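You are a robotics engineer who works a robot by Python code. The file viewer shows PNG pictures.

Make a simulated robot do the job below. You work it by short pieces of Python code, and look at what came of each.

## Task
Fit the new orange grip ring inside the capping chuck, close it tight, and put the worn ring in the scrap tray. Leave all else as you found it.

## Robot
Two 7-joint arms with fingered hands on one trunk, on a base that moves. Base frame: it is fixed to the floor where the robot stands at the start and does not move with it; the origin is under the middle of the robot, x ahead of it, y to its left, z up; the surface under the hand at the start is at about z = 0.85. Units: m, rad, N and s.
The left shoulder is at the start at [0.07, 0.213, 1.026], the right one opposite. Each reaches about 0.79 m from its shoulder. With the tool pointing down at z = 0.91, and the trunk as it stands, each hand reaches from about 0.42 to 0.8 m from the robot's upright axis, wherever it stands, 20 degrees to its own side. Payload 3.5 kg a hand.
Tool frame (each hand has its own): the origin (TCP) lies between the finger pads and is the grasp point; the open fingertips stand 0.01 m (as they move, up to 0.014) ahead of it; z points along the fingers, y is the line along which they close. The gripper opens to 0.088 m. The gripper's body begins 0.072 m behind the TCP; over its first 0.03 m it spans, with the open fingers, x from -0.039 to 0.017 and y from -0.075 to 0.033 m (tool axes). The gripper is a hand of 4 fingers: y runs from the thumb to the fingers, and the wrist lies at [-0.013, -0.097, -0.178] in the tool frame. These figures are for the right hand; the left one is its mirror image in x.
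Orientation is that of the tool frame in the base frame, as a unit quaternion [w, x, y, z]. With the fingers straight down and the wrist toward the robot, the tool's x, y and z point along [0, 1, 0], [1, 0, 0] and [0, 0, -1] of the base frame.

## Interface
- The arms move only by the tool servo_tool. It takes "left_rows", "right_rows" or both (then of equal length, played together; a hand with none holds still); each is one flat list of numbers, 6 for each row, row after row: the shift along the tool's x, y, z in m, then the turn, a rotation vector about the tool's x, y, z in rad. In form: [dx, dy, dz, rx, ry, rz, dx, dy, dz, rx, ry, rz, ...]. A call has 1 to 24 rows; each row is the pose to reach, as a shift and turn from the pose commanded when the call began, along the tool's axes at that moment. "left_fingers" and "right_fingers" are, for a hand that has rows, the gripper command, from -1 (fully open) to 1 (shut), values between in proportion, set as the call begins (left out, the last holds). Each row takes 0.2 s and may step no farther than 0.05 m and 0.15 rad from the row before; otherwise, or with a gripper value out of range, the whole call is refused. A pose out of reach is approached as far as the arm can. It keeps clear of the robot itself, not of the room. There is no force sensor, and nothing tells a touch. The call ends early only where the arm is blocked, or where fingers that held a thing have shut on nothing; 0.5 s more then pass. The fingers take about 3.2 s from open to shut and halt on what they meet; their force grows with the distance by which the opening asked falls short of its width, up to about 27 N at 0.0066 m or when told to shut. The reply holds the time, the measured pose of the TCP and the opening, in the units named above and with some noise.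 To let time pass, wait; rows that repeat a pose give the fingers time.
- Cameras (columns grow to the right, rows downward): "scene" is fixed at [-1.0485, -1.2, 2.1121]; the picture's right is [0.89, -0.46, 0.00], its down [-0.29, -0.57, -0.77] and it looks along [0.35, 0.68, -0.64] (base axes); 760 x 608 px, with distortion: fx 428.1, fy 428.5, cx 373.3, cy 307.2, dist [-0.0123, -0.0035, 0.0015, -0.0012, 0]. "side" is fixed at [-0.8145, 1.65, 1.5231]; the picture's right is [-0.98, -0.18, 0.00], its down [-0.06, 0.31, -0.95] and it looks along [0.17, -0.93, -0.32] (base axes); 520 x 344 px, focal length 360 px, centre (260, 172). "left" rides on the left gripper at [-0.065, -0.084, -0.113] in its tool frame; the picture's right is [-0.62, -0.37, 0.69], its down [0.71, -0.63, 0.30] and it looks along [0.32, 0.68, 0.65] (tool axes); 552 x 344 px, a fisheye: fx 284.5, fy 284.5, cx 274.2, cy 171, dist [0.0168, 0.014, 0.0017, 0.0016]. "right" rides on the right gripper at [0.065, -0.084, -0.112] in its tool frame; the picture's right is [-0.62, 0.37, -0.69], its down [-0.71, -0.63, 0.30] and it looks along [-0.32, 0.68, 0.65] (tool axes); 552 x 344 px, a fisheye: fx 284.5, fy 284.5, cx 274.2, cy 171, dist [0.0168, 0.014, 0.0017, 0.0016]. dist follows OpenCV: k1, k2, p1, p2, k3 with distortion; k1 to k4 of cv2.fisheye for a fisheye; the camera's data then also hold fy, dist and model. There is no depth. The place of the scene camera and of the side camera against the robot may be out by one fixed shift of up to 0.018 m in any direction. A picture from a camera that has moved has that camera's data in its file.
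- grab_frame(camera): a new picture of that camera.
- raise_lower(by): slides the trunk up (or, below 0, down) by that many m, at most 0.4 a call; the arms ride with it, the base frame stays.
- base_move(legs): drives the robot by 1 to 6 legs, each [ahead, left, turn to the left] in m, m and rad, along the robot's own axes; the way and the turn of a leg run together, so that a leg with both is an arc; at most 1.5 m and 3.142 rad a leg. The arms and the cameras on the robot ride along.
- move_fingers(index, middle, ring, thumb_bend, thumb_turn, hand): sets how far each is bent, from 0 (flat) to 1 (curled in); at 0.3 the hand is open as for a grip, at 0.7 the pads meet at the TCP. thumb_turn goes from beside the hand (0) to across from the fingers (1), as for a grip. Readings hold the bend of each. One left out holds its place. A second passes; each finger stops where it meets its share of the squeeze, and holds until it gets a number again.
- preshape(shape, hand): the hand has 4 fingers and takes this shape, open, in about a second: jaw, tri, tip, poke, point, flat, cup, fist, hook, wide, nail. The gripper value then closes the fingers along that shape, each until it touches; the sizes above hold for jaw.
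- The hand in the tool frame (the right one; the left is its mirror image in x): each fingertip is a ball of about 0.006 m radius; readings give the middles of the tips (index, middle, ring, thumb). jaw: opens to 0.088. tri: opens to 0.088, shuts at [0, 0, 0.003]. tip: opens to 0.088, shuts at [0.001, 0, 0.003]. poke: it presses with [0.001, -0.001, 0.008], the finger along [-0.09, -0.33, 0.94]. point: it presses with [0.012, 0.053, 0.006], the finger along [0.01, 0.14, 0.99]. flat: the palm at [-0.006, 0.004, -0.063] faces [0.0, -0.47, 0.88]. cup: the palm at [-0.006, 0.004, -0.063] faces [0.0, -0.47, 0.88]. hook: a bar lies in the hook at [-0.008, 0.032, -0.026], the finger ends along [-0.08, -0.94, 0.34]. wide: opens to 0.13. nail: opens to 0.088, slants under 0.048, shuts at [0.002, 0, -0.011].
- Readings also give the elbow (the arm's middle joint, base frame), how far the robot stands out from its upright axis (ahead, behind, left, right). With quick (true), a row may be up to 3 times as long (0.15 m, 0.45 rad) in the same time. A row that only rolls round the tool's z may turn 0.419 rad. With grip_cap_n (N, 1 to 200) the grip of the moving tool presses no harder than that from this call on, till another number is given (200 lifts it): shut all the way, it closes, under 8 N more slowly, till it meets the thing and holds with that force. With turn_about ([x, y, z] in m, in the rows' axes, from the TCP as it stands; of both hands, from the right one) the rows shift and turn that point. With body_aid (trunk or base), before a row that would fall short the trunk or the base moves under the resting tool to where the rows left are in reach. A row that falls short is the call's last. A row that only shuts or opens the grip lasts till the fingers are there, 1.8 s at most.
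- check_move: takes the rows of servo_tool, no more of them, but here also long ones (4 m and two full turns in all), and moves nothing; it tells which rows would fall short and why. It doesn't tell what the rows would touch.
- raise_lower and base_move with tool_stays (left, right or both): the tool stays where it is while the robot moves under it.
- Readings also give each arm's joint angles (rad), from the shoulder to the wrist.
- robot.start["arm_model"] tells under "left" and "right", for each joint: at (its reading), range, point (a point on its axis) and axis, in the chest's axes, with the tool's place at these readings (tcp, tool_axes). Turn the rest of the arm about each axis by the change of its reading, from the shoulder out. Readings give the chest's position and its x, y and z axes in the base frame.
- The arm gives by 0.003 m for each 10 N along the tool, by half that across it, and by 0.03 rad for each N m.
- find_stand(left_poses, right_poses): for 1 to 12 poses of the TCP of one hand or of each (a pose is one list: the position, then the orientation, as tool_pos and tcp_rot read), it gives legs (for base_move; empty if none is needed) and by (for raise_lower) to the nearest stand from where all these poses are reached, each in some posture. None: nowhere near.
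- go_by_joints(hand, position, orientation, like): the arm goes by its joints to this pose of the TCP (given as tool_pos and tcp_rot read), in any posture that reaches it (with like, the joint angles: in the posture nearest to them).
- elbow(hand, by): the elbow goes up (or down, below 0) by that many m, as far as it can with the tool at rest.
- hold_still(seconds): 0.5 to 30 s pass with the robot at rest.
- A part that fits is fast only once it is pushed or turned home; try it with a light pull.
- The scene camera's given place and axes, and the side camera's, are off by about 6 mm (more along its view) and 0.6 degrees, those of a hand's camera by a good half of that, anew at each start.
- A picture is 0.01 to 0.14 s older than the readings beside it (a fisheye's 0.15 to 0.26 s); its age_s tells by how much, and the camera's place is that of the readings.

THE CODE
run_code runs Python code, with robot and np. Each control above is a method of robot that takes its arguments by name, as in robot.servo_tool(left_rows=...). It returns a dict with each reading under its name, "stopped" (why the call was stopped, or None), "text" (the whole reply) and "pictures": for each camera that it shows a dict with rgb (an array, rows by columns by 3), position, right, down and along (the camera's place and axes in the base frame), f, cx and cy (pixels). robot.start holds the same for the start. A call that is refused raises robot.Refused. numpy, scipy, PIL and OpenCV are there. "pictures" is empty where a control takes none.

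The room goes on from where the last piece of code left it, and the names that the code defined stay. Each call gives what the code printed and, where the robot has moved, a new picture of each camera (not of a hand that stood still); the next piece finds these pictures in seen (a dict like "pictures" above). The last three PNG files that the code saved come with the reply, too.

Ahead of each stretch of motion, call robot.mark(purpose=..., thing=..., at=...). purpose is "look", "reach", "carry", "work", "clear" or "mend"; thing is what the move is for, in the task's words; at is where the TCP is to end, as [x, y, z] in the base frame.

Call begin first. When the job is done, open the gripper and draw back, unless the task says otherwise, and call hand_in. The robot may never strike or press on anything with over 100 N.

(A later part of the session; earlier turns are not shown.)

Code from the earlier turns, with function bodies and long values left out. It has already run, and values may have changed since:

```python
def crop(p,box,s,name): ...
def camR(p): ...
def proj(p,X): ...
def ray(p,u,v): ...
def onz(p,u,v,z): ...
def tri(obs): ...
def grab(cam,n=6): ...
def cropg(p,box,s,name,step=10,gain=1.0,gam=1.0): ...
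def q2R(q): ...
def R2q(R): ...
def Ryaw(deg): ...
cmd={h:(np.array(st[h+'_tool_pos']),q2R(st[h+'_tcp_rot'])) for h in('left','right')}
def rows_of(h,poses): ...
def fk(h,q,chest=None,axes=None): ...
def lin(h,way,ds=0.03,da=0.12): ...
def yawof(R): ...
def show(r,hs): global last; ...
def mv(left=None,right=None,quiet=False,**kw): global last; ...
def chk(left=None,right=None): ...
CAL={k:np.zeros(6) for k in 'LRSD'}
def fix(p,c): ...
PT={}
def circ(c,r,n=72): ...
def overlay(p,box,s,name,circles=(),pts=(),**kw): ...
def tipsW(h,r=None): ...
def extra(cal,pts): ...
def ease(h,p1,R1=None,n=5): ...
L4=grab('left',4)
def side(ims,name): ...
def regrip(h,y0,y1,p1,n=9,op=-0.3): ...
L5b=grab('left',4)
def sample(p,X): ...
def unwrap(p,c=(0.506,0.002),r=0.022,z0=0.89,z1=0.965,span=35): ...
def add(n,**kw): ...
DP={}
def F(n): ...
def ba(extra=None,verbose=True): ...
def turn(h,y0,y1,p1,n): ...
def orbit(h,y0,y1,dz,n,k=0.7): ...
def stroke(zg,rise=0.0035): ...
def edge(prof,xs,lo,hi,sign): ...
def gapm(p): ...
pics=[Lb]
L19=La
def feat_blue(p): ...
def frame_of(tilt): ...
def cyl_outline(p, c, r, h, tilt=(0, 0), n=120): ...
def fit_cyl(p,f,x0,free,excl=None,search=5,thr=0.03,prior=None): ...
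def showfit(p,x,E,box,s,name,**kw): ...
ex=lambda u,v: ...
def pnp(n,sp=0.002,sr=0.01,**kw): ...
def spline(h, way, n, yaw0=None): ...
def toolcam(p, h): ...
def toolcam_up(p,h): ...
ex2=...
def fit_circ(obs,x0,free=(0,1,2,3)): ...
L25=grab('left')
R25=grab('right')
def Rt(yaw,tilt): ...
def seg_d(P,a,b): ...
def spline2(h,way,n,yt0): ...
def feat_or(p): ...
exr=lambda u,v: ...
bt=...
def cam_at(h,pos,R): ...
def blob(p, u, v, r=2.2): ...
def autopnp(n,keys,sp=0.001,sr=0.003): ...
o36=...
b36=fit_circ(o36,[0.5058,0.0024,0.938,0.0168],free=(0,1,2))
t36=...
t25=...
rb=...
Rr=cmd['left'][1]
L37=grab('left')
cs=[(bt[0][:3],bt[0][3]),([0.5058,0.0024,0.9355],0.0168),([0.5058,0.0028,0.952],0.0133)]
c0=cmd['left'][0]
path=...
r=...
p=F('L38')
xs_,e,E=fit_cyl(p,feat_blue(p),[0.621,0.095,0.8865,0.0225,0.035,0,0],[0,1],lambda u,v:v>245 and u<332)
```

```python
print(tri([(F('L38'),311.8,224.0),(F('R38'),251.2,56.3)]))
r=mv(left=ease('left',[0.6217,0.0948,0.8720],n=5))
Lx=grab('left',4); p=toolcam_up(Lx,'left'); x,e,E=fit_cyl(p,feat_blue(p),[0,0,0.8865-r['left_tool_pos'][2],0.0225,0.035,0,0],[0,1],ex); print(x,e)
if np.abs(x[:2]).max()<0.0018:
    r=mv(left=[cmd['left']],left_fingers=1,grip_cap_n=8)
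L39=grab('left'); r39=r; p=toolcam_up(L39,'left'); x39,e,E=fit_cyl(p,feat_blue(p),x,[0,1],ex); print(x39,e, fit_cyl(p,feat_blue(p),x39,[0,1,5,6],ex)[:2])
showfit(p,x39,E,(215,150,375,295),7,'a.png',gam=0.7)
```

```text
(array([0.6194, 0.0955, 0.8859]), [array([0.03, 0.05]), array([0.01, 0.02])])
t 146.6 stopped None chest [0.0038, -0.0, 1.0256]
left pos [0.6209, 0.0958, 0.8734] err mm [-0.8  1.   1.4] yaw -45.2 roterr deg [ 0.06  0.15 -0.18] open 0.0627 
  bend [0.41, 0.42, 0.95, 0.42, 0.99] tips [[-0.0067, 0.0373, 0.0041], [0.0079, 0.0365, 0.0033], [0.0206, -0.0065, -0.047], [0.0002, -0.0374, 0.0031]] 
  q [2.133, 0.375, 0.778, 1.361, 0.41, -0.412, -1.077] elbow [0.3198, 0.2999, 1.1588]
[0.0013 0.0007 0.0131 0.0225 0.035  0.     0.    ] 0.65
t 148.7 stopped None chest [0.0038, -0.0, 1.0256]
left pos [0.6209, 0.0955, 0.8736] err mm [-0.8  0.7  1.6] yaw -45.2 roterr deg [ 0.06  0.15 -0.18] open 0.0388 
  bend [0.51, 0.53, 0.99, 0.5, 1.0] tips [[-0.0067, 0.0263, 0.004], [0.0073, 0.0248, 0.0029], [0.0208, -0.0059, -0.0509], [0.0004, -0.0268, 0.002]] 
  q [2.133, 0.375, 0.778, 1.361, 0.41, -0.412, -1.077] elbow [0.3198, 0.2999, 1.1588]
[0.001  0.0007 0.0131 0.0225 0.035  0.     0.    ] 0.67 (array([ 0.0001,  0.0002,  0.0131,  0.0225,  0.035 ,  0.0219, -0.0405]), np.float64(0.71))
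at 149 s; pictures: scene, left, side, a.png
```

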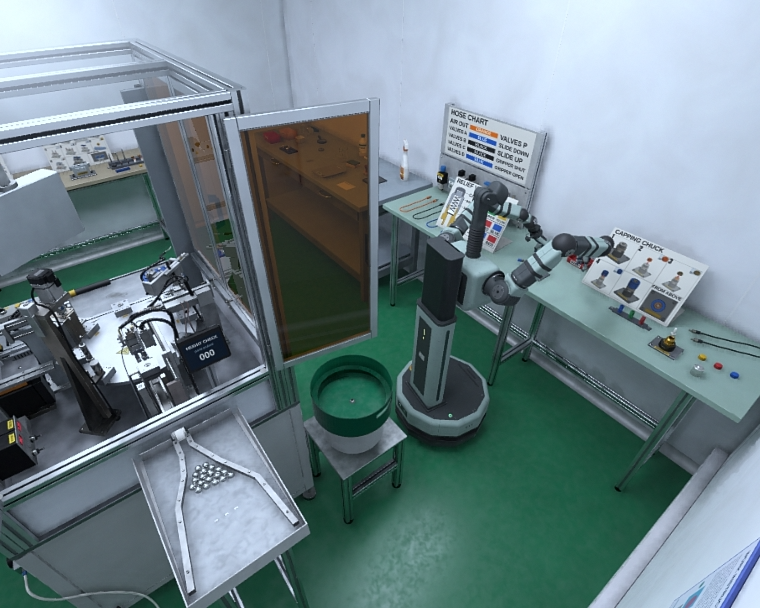

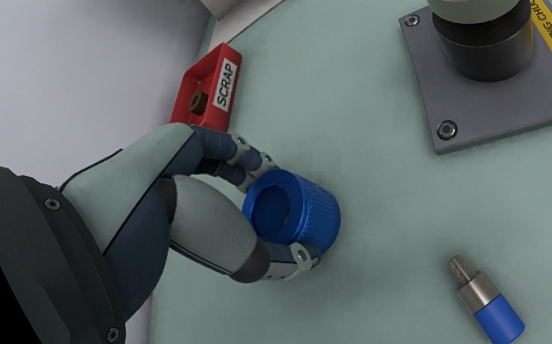

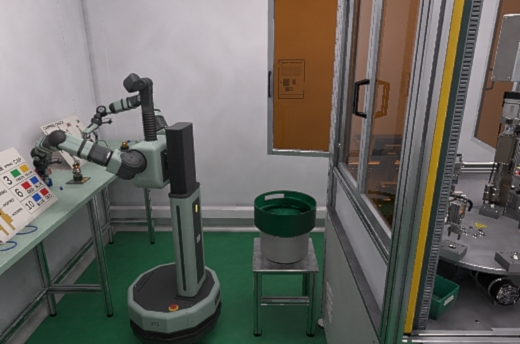

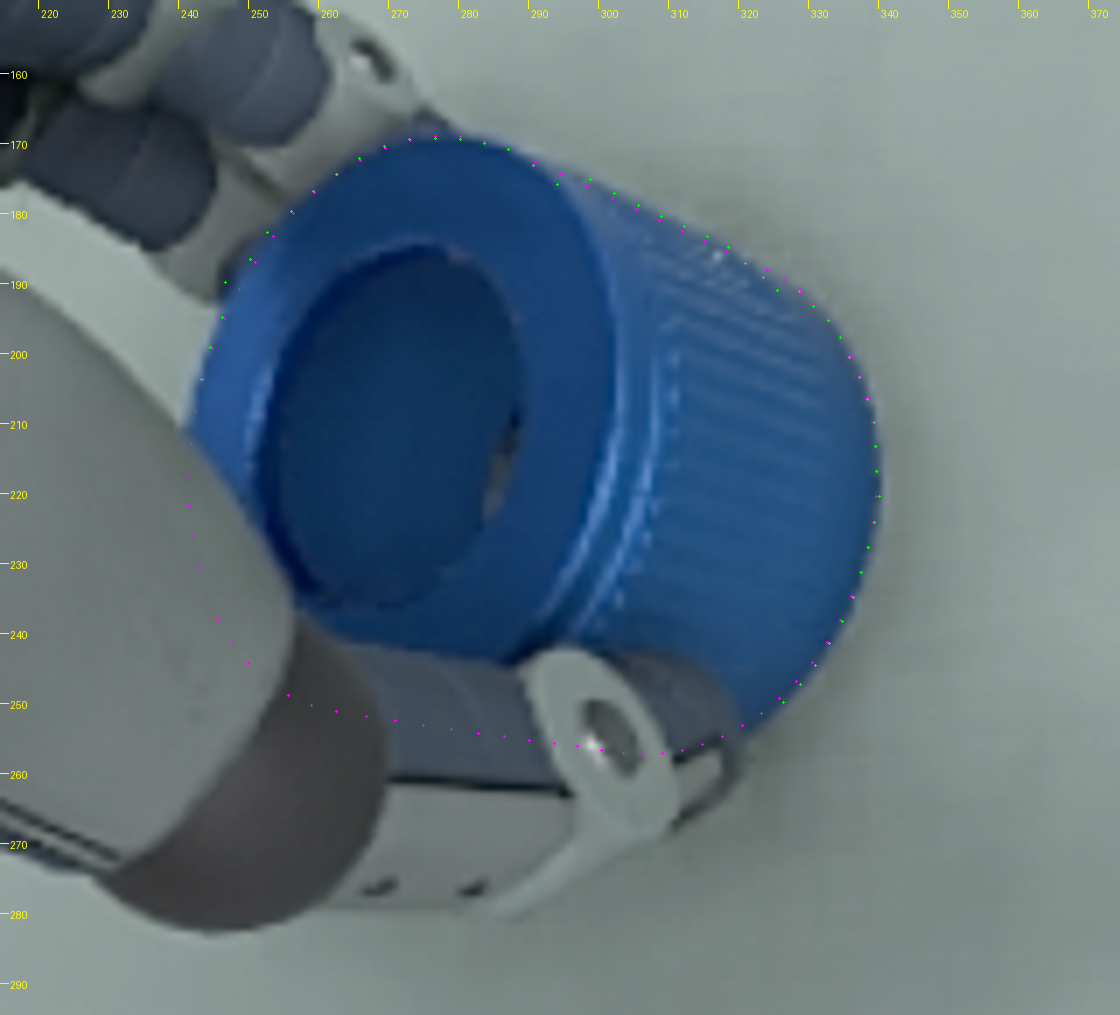

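```python
robot.mark(purpose='carry',thing='blue sleeve of the capping chuck',at=[0.5056,0.002,0.946])
c0=cmd['left'][0]
path=spline('left',[(0.15,c0+[0,0,0.03],-45),(0.42,[0.59,0.07,0.99],-20),(0.78,[0.5085,0.0035,0.994],24),(0.94,[0.5068,0.0018,0.979],25),(1,[0.5068,0.0018,0.9785],25)],19)
if chk(left=path): r=mv(left=path)
L40=grab('left'); R40=grab('right'); r40=r; DP['R40']=DP['R35']
p=toolcam_up(L40,'left'); x40,e,E=fit_cyl(p,feat_blue(p),x39,[0,1],ex); print(x40,e, fit_cyl(p,feat_blue(p),x40,[0,1,5,6],ex)[:2])
autopnp('L40',['s2','s3','s4'])
side([cropg(p,(230,155,380,280),5,None,gam=0.7) for p in (L39,L40)],'c.png')
overlay(F('L40'),(235,150,445,320),6,'a.png',cs,[PT[k] for k in('s2','s3','s4')],gam=0.7)
overlay(F('R40'),(115,0,255,125),8,'b.png',cs,gam=0.8)
```

```text
max step 0.0238 0.146
every row is in reach
t 152.7 stopped None chest [0.0034, -0.0007, 1.0258]
left pos [0.5047, 0.0015, 0.9802] err mm [-2.1 -0.3  1.7] yaw 25.2 roterr deg [ 0.19 -0.12  0.16] open 0.0396 
  bend [0.52, 0.53, 1.0, 0.52, 1.0] tips [[-0.0071, 0.0259, 0.0031], [0.0073, 0.0248, 0.0029], [0.0212, -0.0042, -0.0541], [0.0004, -0.0268, 0.002]] 
  q [2.56, -0.157, 0.981, 1.543, 1.21, -0.421, 0.389] elbow [0.2451, 0.1411, 1.2553]
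[-0.0002  0.0004  0.0131  0.0225  0.035   0.      0.    ] 0.81 (array([-0.0013, -0.0004,  0.0131,  0.0225,  0.035 ,  0.0302, -0.047 ]), np.float64(0.83))
L40 dpos [-0.6  0.7 -3.5] drot [-0.18 -0.   -0.44] res [ 0.6 -1.6  0.1  1.5 -0.6 -0. ]
at 153 s; pictures: scene, left, side, c.png, a.png, b.png
```

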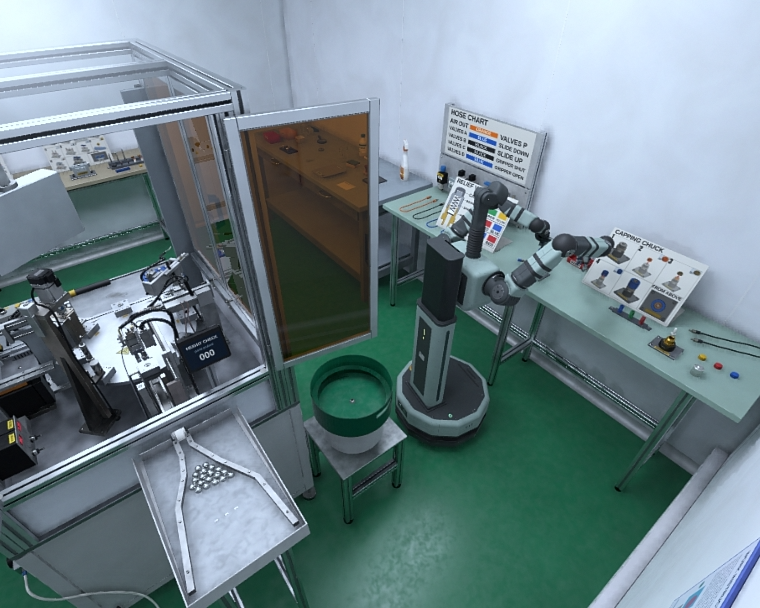

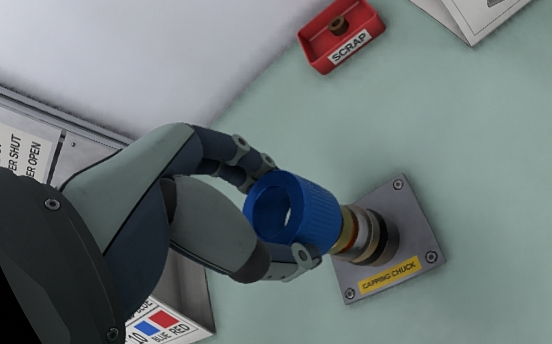

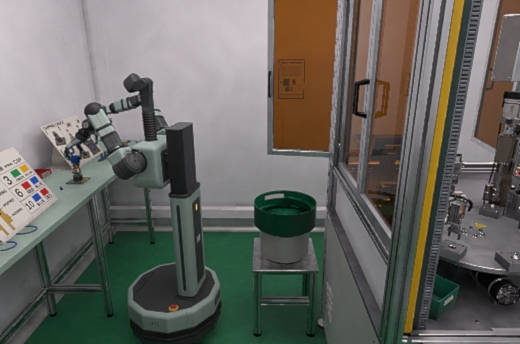

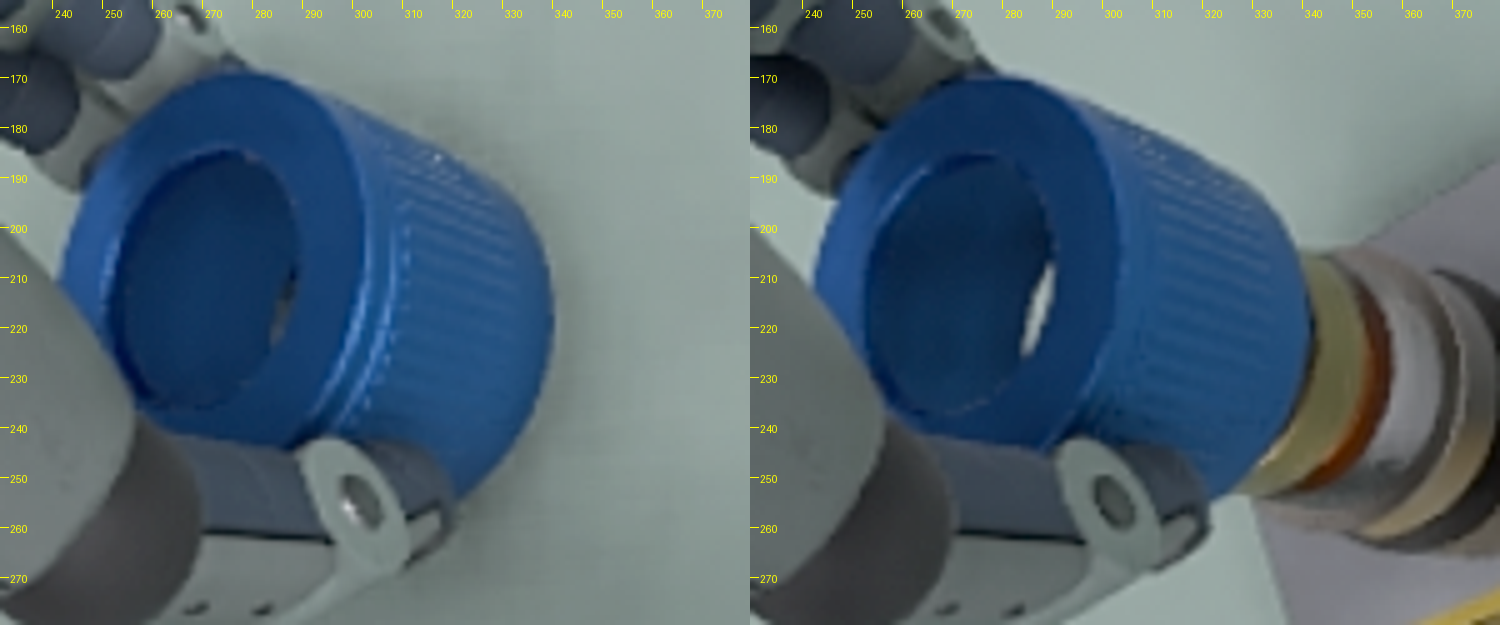

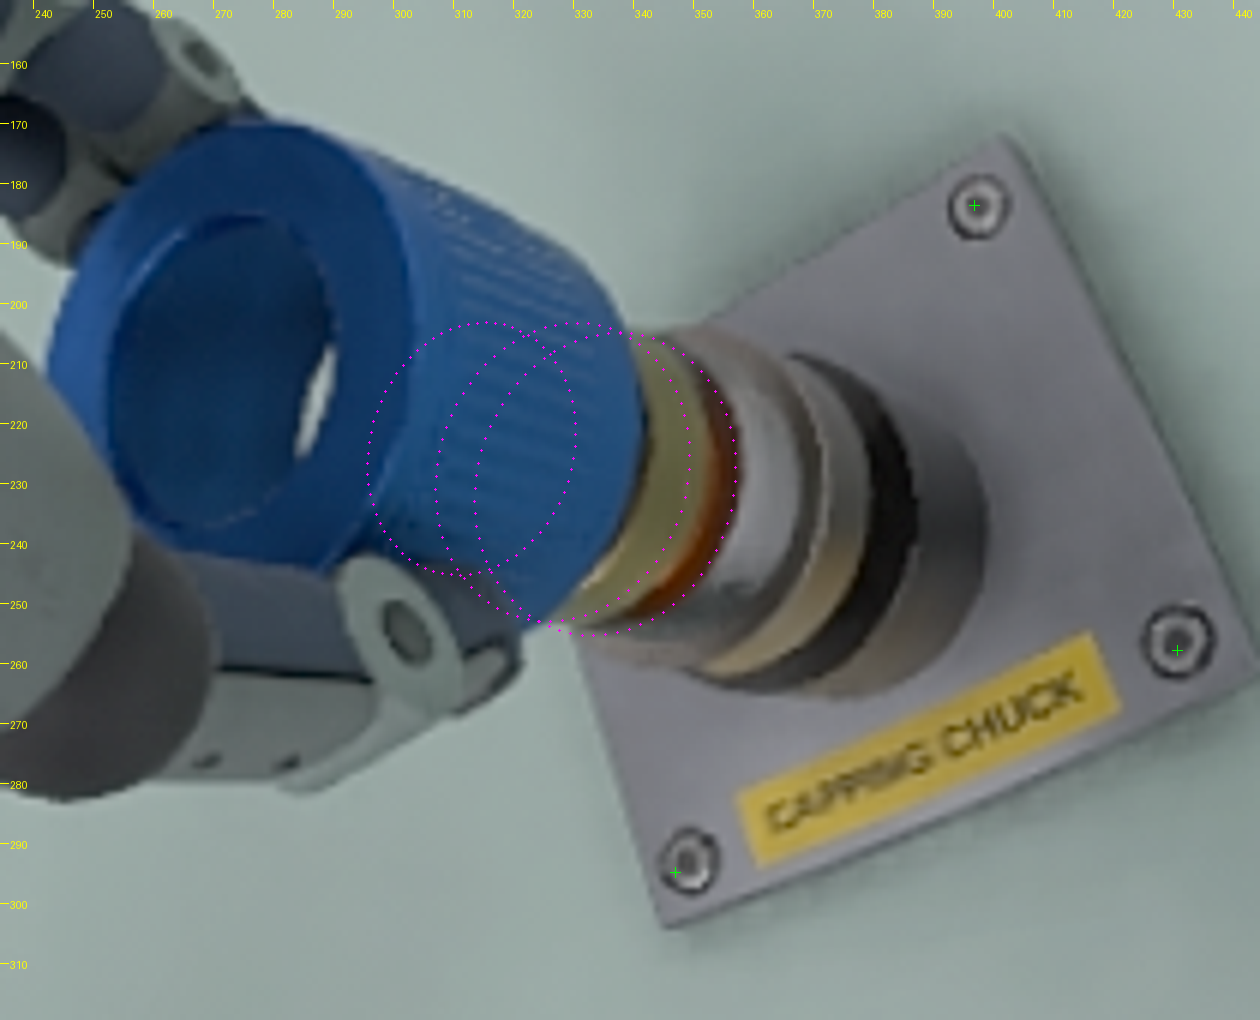

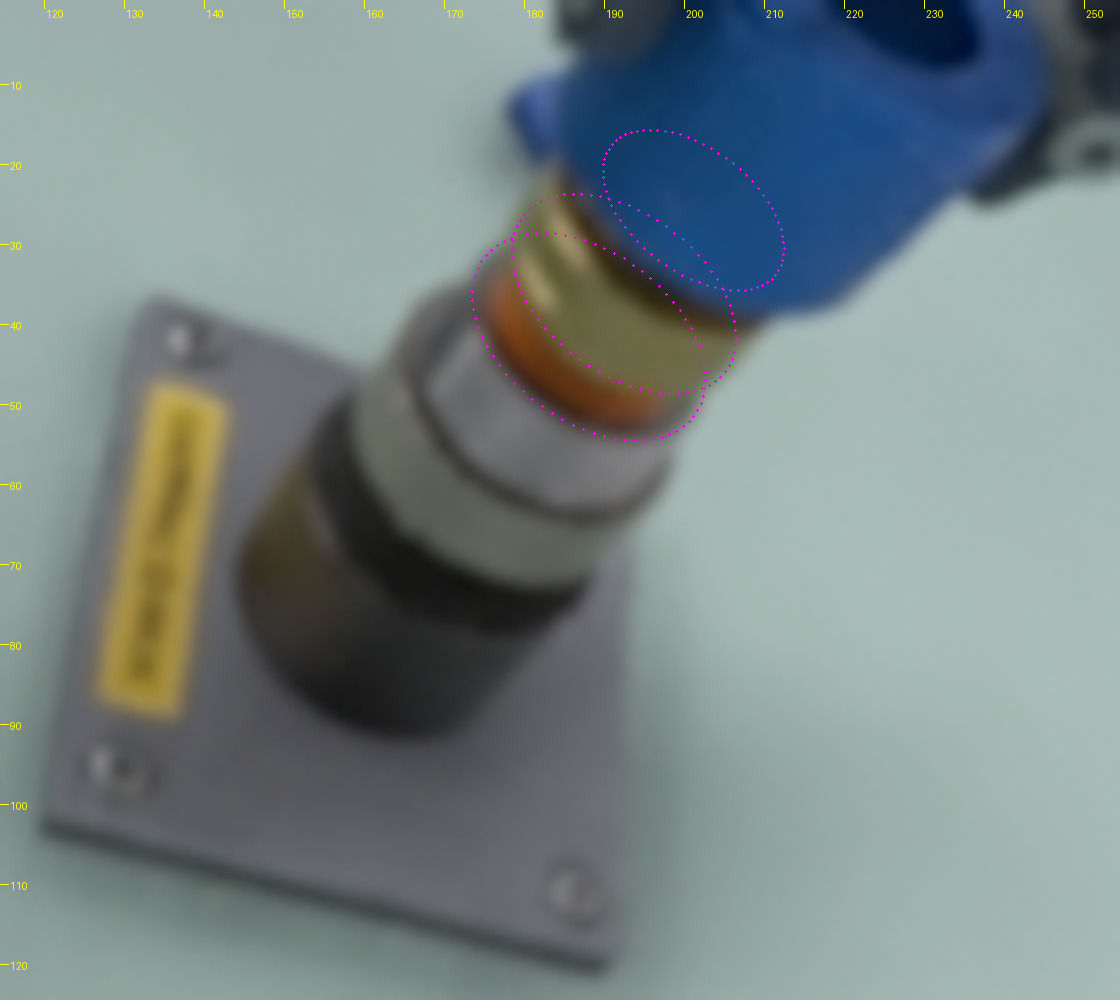

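```python
pnp('L40',0.001,0.003,s2=blob(L40,349.2,293),s3=blob(L40,430.6,256.2),s4=blob(L40,397.5,183.8))
p=F('L40'); ztop=p['position'][2]-toolcam_up(L40,'left')['position'][2]+0.0127; print(ztop)
xw,e,E=fit_cyl(p,feat_blue(p),[0.505,0.002,ztop,0.0225,0.035,0,0],[0,1],ex); print(xw,e)
bo=fit_circ({'L40':[(358,227),(356.5,217),(351,208.5),(355.5,240),(348,250),(338,253.8)]},bt[0],free=(0,1)); print('body',bo)
o={'L40':[(341.4,219),(340,208),(335,198),(339.5,232),(333,245),(325,253)]}
print('rim L',fit_circ(o,[0.505,0.002,ztop-0.035,0.0225],free=(0,1)))
o['R40']=[(184,14),(185.5,21),(191,29),(199,35.5),(208,38.8),(217,38)]
print('rim R',fit_circ({'R40':o['R40']},[0.505,0.002,ztop-0.035,0.0225],free=(0,1)))
rim=fit_circ(o,[0.505,0.002,ztop-0.035,0.0225],free=(0,1,2,3)); print('rim',rim)
print('hole',fit_circ({'L40':[(252.3,216),(256,200),(265,188.5),(275,185),(286,191),(290.3,206),(287,222),(279,233),(269,237),(258,232)]},[0.505,0.002,ztop,0.0138],free=(0,1,3)))
print('body R',fit_circ({'R38':[(173,37),(175,44),(182,51),(192,54.5),(200,52)]},bt[0],free=(0,1)))
print('hole when shut',fit_circ({'L5b':[(253.5,215),(257,200),(266,188.5),(276,185),(287,191),(291.3,206),(288,222),(280,232.5),(270,236),(259,231)]},[0.505,0.002,0.9535,0.0138],free=(0,1,3)))
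print('rim when shut',fit_circ({'L5b':[(342.5,220),(341,208),(336,197),(340.5,233),(334,245),(325,253)]},[0.505,0.002,0.9185,0.0225],free=(0,1)))
```

```text
L40 dpos [-1.1 -0.7  0.5] drot [-0.01  0.15 -0.21] res [-0.3 -0.2  0.2  0.3  0.2 -0.1]
0.9928920239905394
[0.5057 0.0024 0.9929 0.0225 0.035  0.     0.    ] 0.88
body (array([0.5059, 0.0025, 0.9265, 0.0176]), np.float64(0.35))
rim L (array([0.5053, 0.0025, 0.9579, 0.0225]), np.float64(0.09))
rim R (array([0.5046, 0.0021, 0.9579, 0.0225]), np.float64(0.37))
rim (array([0.505 , 0.002 , 0.9571, 0.0216]), np.float64(0.2))
hole (array([0.5058, 0.0027, 0.9929, 0.0141]), np.float64(0.29))
body R (array([0.5055, 0.0024, 0.9265, 0.0176]), np.float64(0.16))
hole when shut (array([0.5052, 0.0024, 0.9535, 0.0139]), np.float64(0.34))
rim when shut (array([0.5048, 0.0022, 0.9185, 0.0225]), np.float64(0.26))
at 153 s; pictures: none, as the robot has not moved
```

```python
c0=cmd['left'][0]; Rr=cmd['left'][1]
path=[(c0+[0.0003,0,-dz],Rr) for dz in [0.003,0.008,0.013,0.018,0.023,0.027,0.030,0.0325,0.0338,0.034]]
r=mv(left=path)
L41=grab('left'); R41=grab('right'); r41=r; DP['R41']=DP['R35']
print(gapm(L41))
side([cropg(p,(235,160,385,280),4,None,gam=0.7) for p in (L5b,pics[0],L41)],'a.png')
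A=[0.5056,0.0023]
overlay(F('R41'),(140,0,240,100),9,'b.png',[(A+[0.9248],0.0222),(A+[0.9598],0.0222),(A+[0.9598],0.0138)],gam=0.8)
```

```text
t 154.8 stopped None chest [0.0036, -0.0004, 1.0258]
left pos [0.5068, 0.0023, 0.9446] err mm [-0.3  0.5  0.1] yaw 25.3 roterr deg [0.22 0.13 0.32] open 0.0389 
  bend [0.52, 0.52, 1.0, 0.52, 1.0] tips [[-0.0079, 0.0262, 0.003], [0.007, 0.0258, 0.0024], [0.0212, -0.0042, -0.0541], [-0.0002, -0.0274, 0.0031]] 
  q [2.499, -0.161, 0.97, 1.599, 1.182, -0.344, 0.463] elbow [0.2541, 0.1398, 1.2466]
[340.38 357.84  17.46 263.   -77.39]
at 155 s; pictures: scene, left, side, a.png, b.png
```

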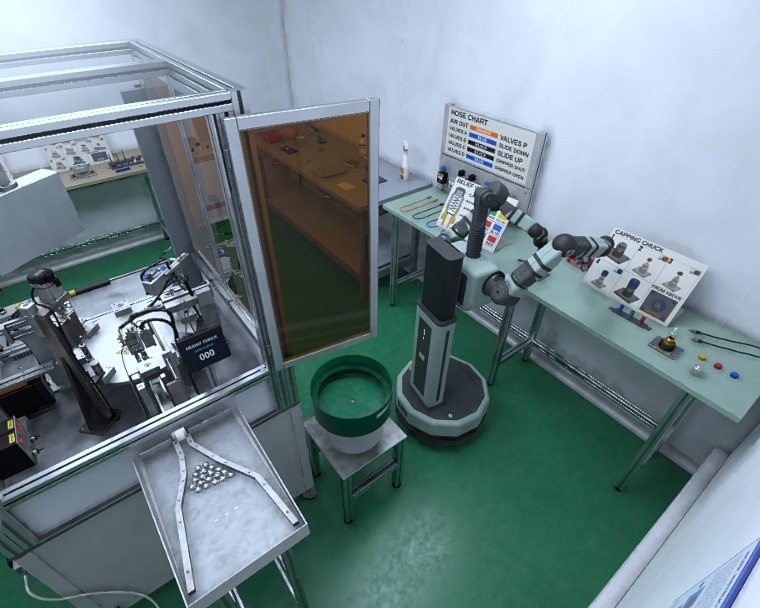

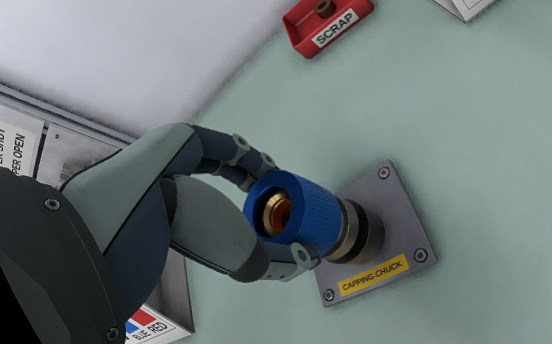

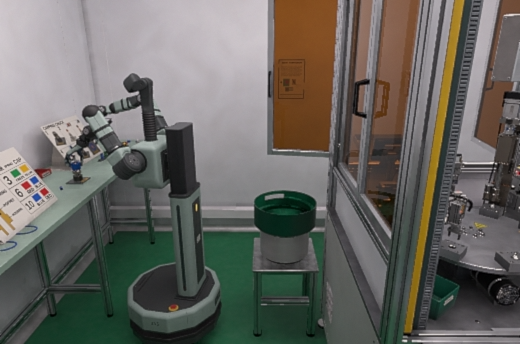

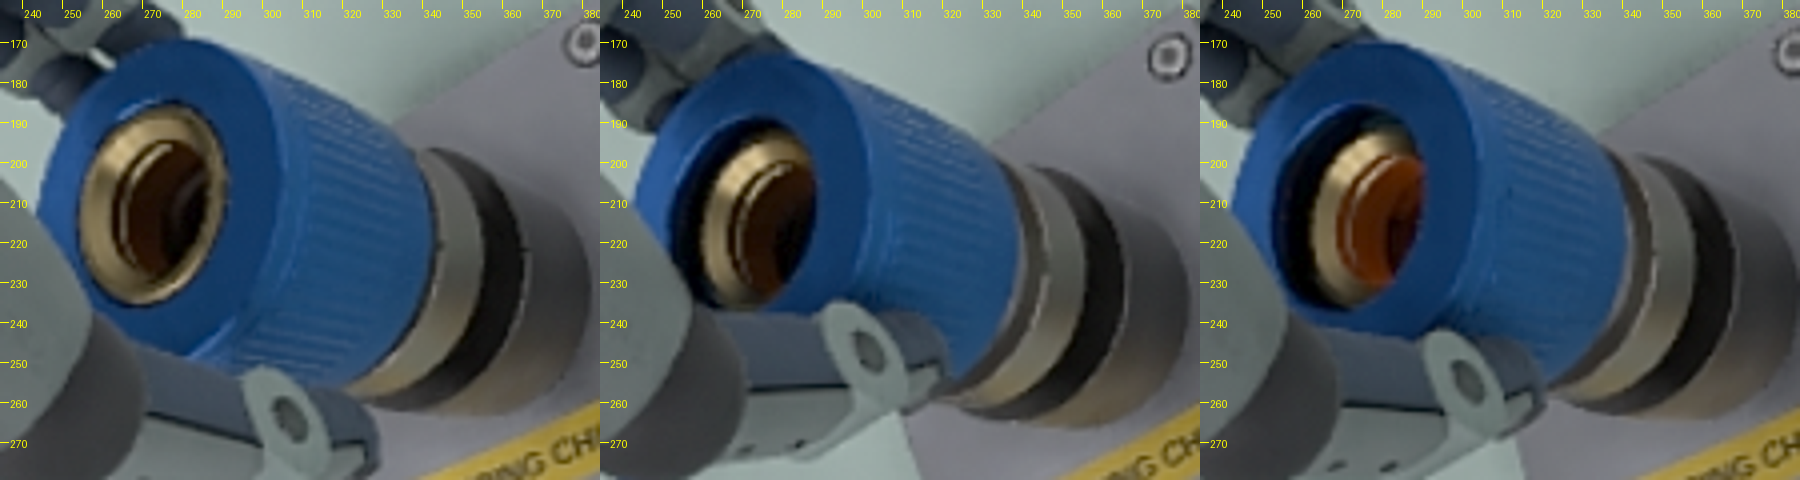

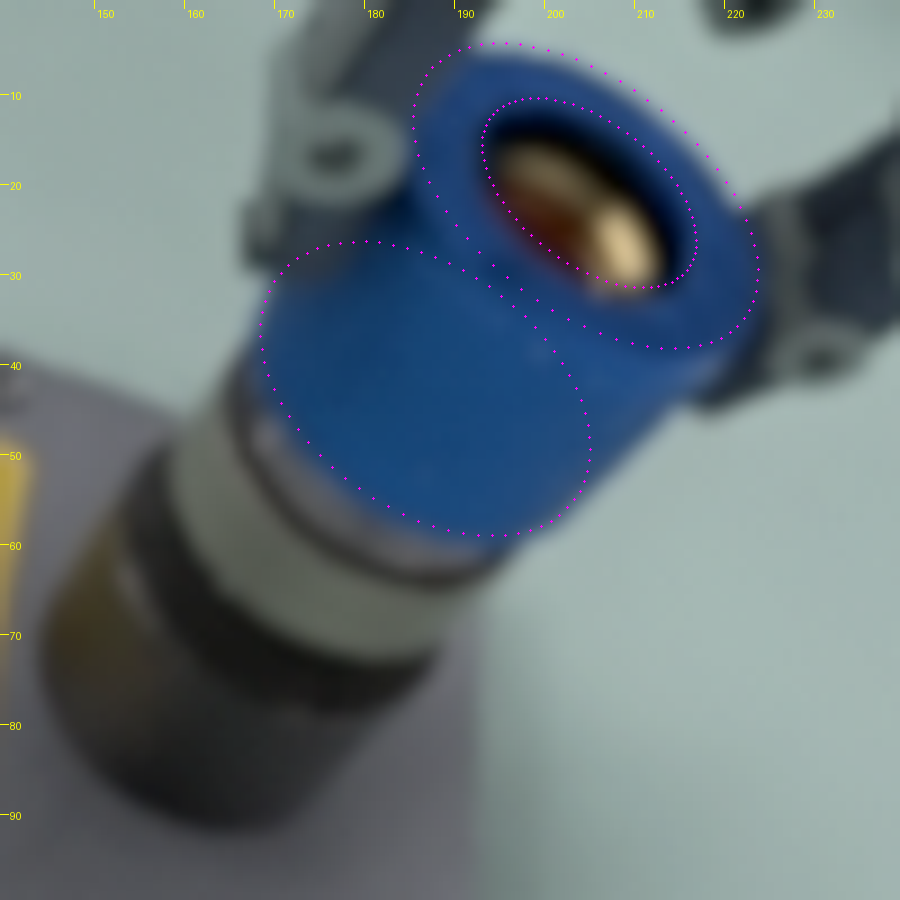

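```python
robot.mark(purpose='work',thing='blue sleeve of the capping chuck',at=[0.5056,0.0023,0.9435])
c0=cmd['left'][0]
path=turn('left',25,-153,[0.5074,0.0028,c0[2]],15)
path=[(p+[0,0,-0.0022*min(1,(i+1)/2)-0.001*(i+1)/15],R) for i,(p,R) in enumerate(path)]
if chk(left=path): r=mv(left=path,left_fingers=1,grip_cap_n=15)
L42=grab('left'); R42=grab('right'); r42=r; DP['R42']=DP['R35']
print(gapm(L42))
side([cropg(p,(235,160,385,280),4,None,gam=0.7) for p in (L4,L19,L42)],'a.png')
print(gapm(L19))
side([overlay(F(n),(150,0,235,90),8,None,[(A+[0.9248],0.0222),(A+[0.9598],0.0138)],gam=0.8) for n in('R41','R42')],'b.png')
```

```text
every row is in reach
t 158.1 stopped None chest [0.0047, -0.0021, 1.026]
left pos [0.5069, -0.0, 0.9446] err mm [-0.5 -2.8  3.3] yaw -153.2 roterr deg [-0.08 -0.35 -0.18] open 0.0369 
  bend [0.52, 0.52, 1.0, 0.53, 1.0] tips [[-0.0073, 0.0259, 0.004], [0.0062, 0.0253, 0.0042], [0.0212, -0.0042, -0.0541], [0.0016, -0.0258, 0.0026]] 
  q [2.07, -0.051, 0.677, 0.822, -0.206, -1.742, -1.95] elbow [0.3395, 0.1817, 1.146]
[339.04 356.31  17.26 258.23 -80.82]
[336.56 353.73  17.18 258.25 -78.31]
at 158 s; pictures: scene, left, side, a.png, b.png
```

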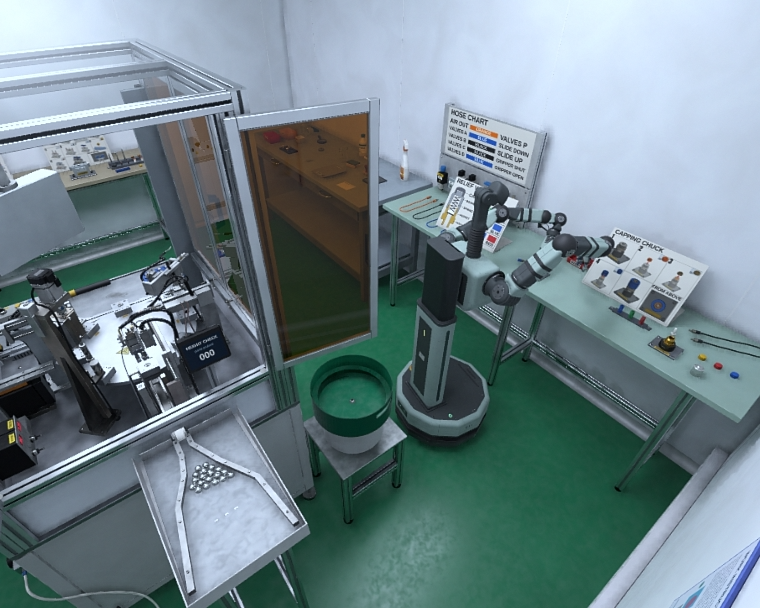

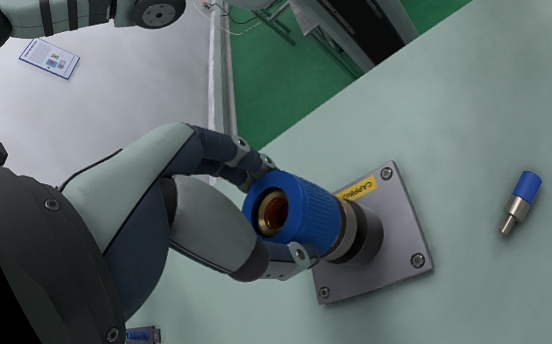

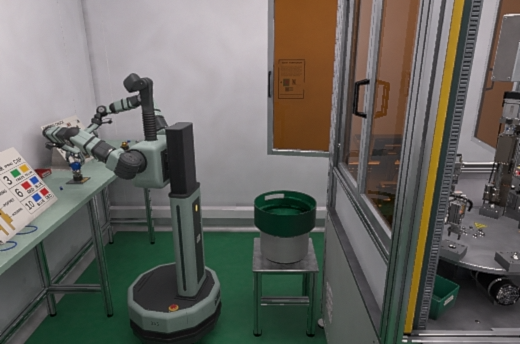

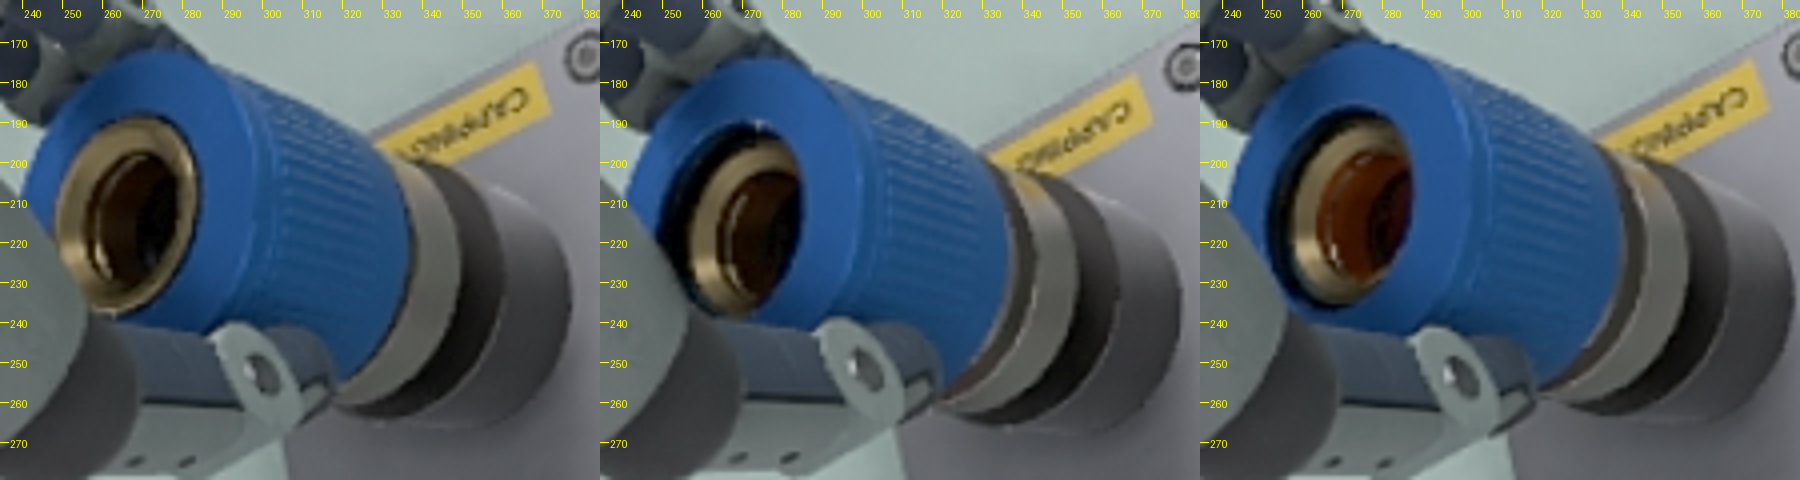

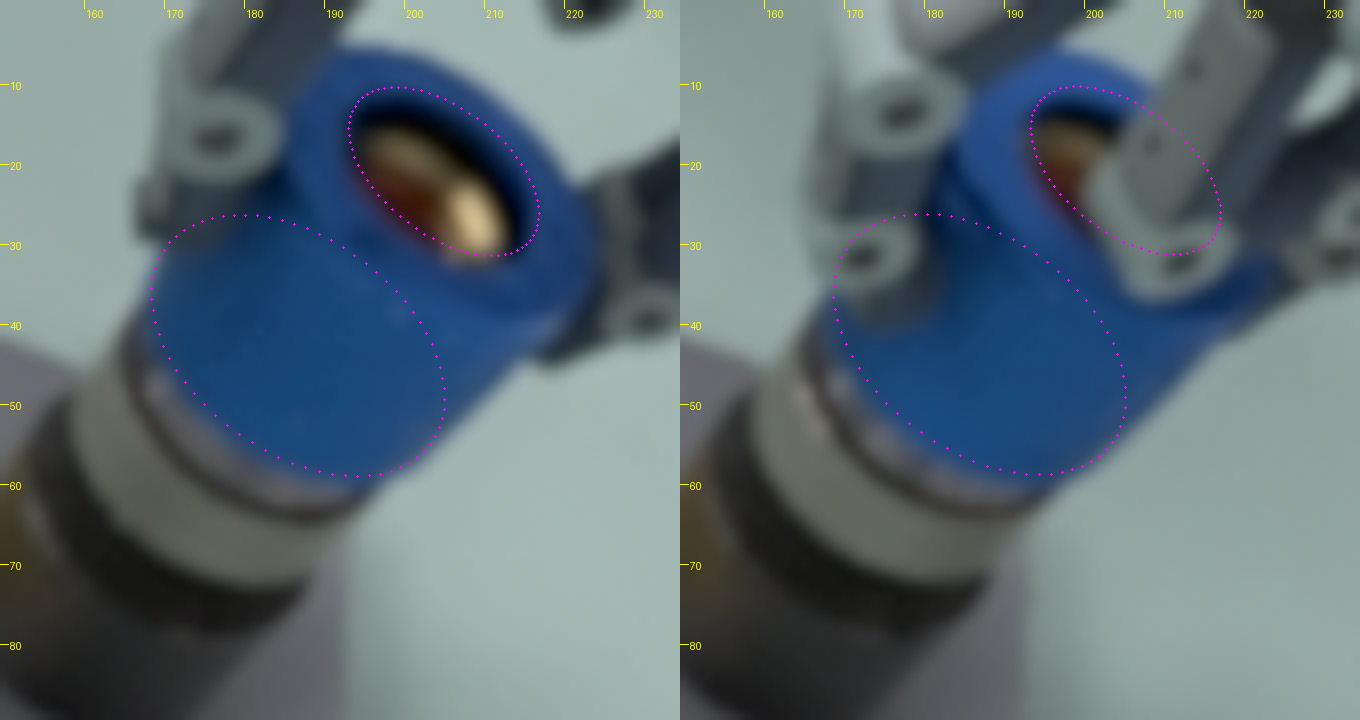

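```python
AXT=np.array([0.5057,0.0022])
def gapR(p):
    # along the chuck's near side in the right camera: sleeve's lower edge to the collar's lower edge, in mm
    q=fix(fix(p,CAL['R']),DP['R35']); a0=np.arctan2(q['position'][1]-AXT[1],q['position'][0]-AXT[0]); o=[]
    z=np.arange(0.935,0.888,-0.0001)
    for a in a0+np.radians(np.linspace(-25,25,15)):
        pr=sample(q,np.stack([AXT[0]+0.0222*np.cos(a)+0*z,AXT[1]+0.0222*np.sin(a)+0*z,z],1))
        o.append([edge(pr[:,2]-pr[:,0],z,0.912,0.93,-1),edge(pr[:,1],z,0.893,0.906,-1)])
    a,b=np.mean(o,0); return round(a,4),round(b,4),round((a-b)*1e3,2)
print(gapR(R41),gapR(R42))
def screw(zg,cap,dz=-0.0015,y1=-153,n=13):
    mv(left=[cmd['left']],left_fingers=-0.25,quiet=True)
    global Lopen; Lopen=grab('left',4)
    path=turn('left',yawof(cmd['left'][1]),25,[0.5071,0.0027,zg],11); assert chk(left=path)
    mv(left=path,quiet=True)
    r0=mv(left=[cmd['left']],left_fingers=1,grip_cap_n=cap)
    a=grab('left',4)
    path=orbit('left',25,y1,dz,n,k=0.5); assert chk(left=path)
    r=mv(left=path); b=grab('left',4); c=grab('right',6)
    print('gaps',gapm(a)[2],gapm(b)[2],gapR(c))
    return a,b,c
log=[]
for zg in (0.9432,0.9425): log.append(screw(zg,15))
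side([cropg(p,(235,160,385,280),4,None,gam=0.7) for p in (L42,log[0][1],log[1][1])],'a.png')
side([cropg(p,(150,0,235,90),6,None,gam=0.8) for p in (R42,log[0][2],log[1][2])],'b.png')
```

```text
(np.float64(0.9231), np.float64(0.8996), np.float64(23.55)) (np.float64(0.9225), np.float64(0.8997), np.float64(22.83))
every row is in reach
t 165.1 stopped None chest [0.0041, -0.0018, 1.0259]
left pos [0.5061, 0.0039, 0.943] err mm [-1.   1.2 -0.2] yaw 24.7 roterr deg [-0.35  0.09 -0.25] open 0.0362 
  bend [0.52, 0.54, 1.0, 0.55, 1.0] tips [[-0.0077, 0.0241, 0.0023], [0.0088, 0.0241, 0.0039], [0.0208, -0.0054, -0.0542], [0.0003, -0.0279, 0.0021]] 
  q [2.498, -0.147, 0.972, 1.616, 1.175, -0.33, 0.468] elbow [0.2563, 0.1492, 1.2467]
every row is in reach
t 168.1 stopped None chest [0.005, -0.0027, 1.0256]
left pos [0.5063, -0.0007, 0.9419] err mm [-0.4 -1.7  0.2] yaw -153.2 roterr deg [-0.35  0.08 -0.18] open 0.0359 
  bend [0.53, 0.54, 1.0, 0.56, 1.0] tips [[-0.0077, 0.0241, 0.0023], [0.0088, 0.0241, 0.0039], [0.0214, -0.0041, -0.0548], [0.0007, -0.027, 0.0021]] 
  q [2.066, -0.051, 0.681, 0.822, -0.197, -1.74, -1.955] elbow [0.3375, 0.1818, 1.1485]
gaps 16.75 16.45 (np.float64(0.9217), np.float64(0.8997), np.float64(21.91))
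every row is in reach
t 173.9 stopped None chest [0.004, -0.0019, 1.0261]
left pos [0.5047, 0.0026, 0.9431] err mm [-2.4 -0.1  0.6] yaw 24.9 roterr deg [-0.1   0.06 -0.09] open 0.0389 
  bend [0.52, 0.53, 0.98, 0.53, 1.0] tips [[-0.0068, 0.0266, 0.0034], [0.0072, 0.0257, 0.0027], [0.021, -0.0061, -0.0499], [0.0, -0.0263, 0.0018]] 
  q [2.494, -0.152, 0.972, 1.607, 1.176, -0.335, 0.464] elbow [0.2537, 0.1452, 1.2435]
every row is in reach
t 176.9 stopped None chest [0.003, -0.0026, 1.025]
left pos [0.5072, 0.0007, 0.9418] err mm [-0.9 -1.6  0.8] yaw -153.4 roterr deg [ 0.1  -0.06 -0.44] open 0.0383 
  bend [0.51, 0.52, 1.0, 0.56, 1.0] tips [[-0.0068, 0.0266, 0.0034], [0.0074, 0.026, 0.003], [0.0206, -0.0032, -0.0552], [0.0007, -0.0258, 0.002]] 
  q [2.063, -0.061, 0.674, 0.805, -0.182, -1.754, -1.974] elbow [0.3361, 0.1802, 1.1433]
gaps 16.38 16.01 (np.float64(0.9211), np.float64(0.8998), np.float64(21.3))
at 177 s; pictures: scene, side, a.png, b.png
```

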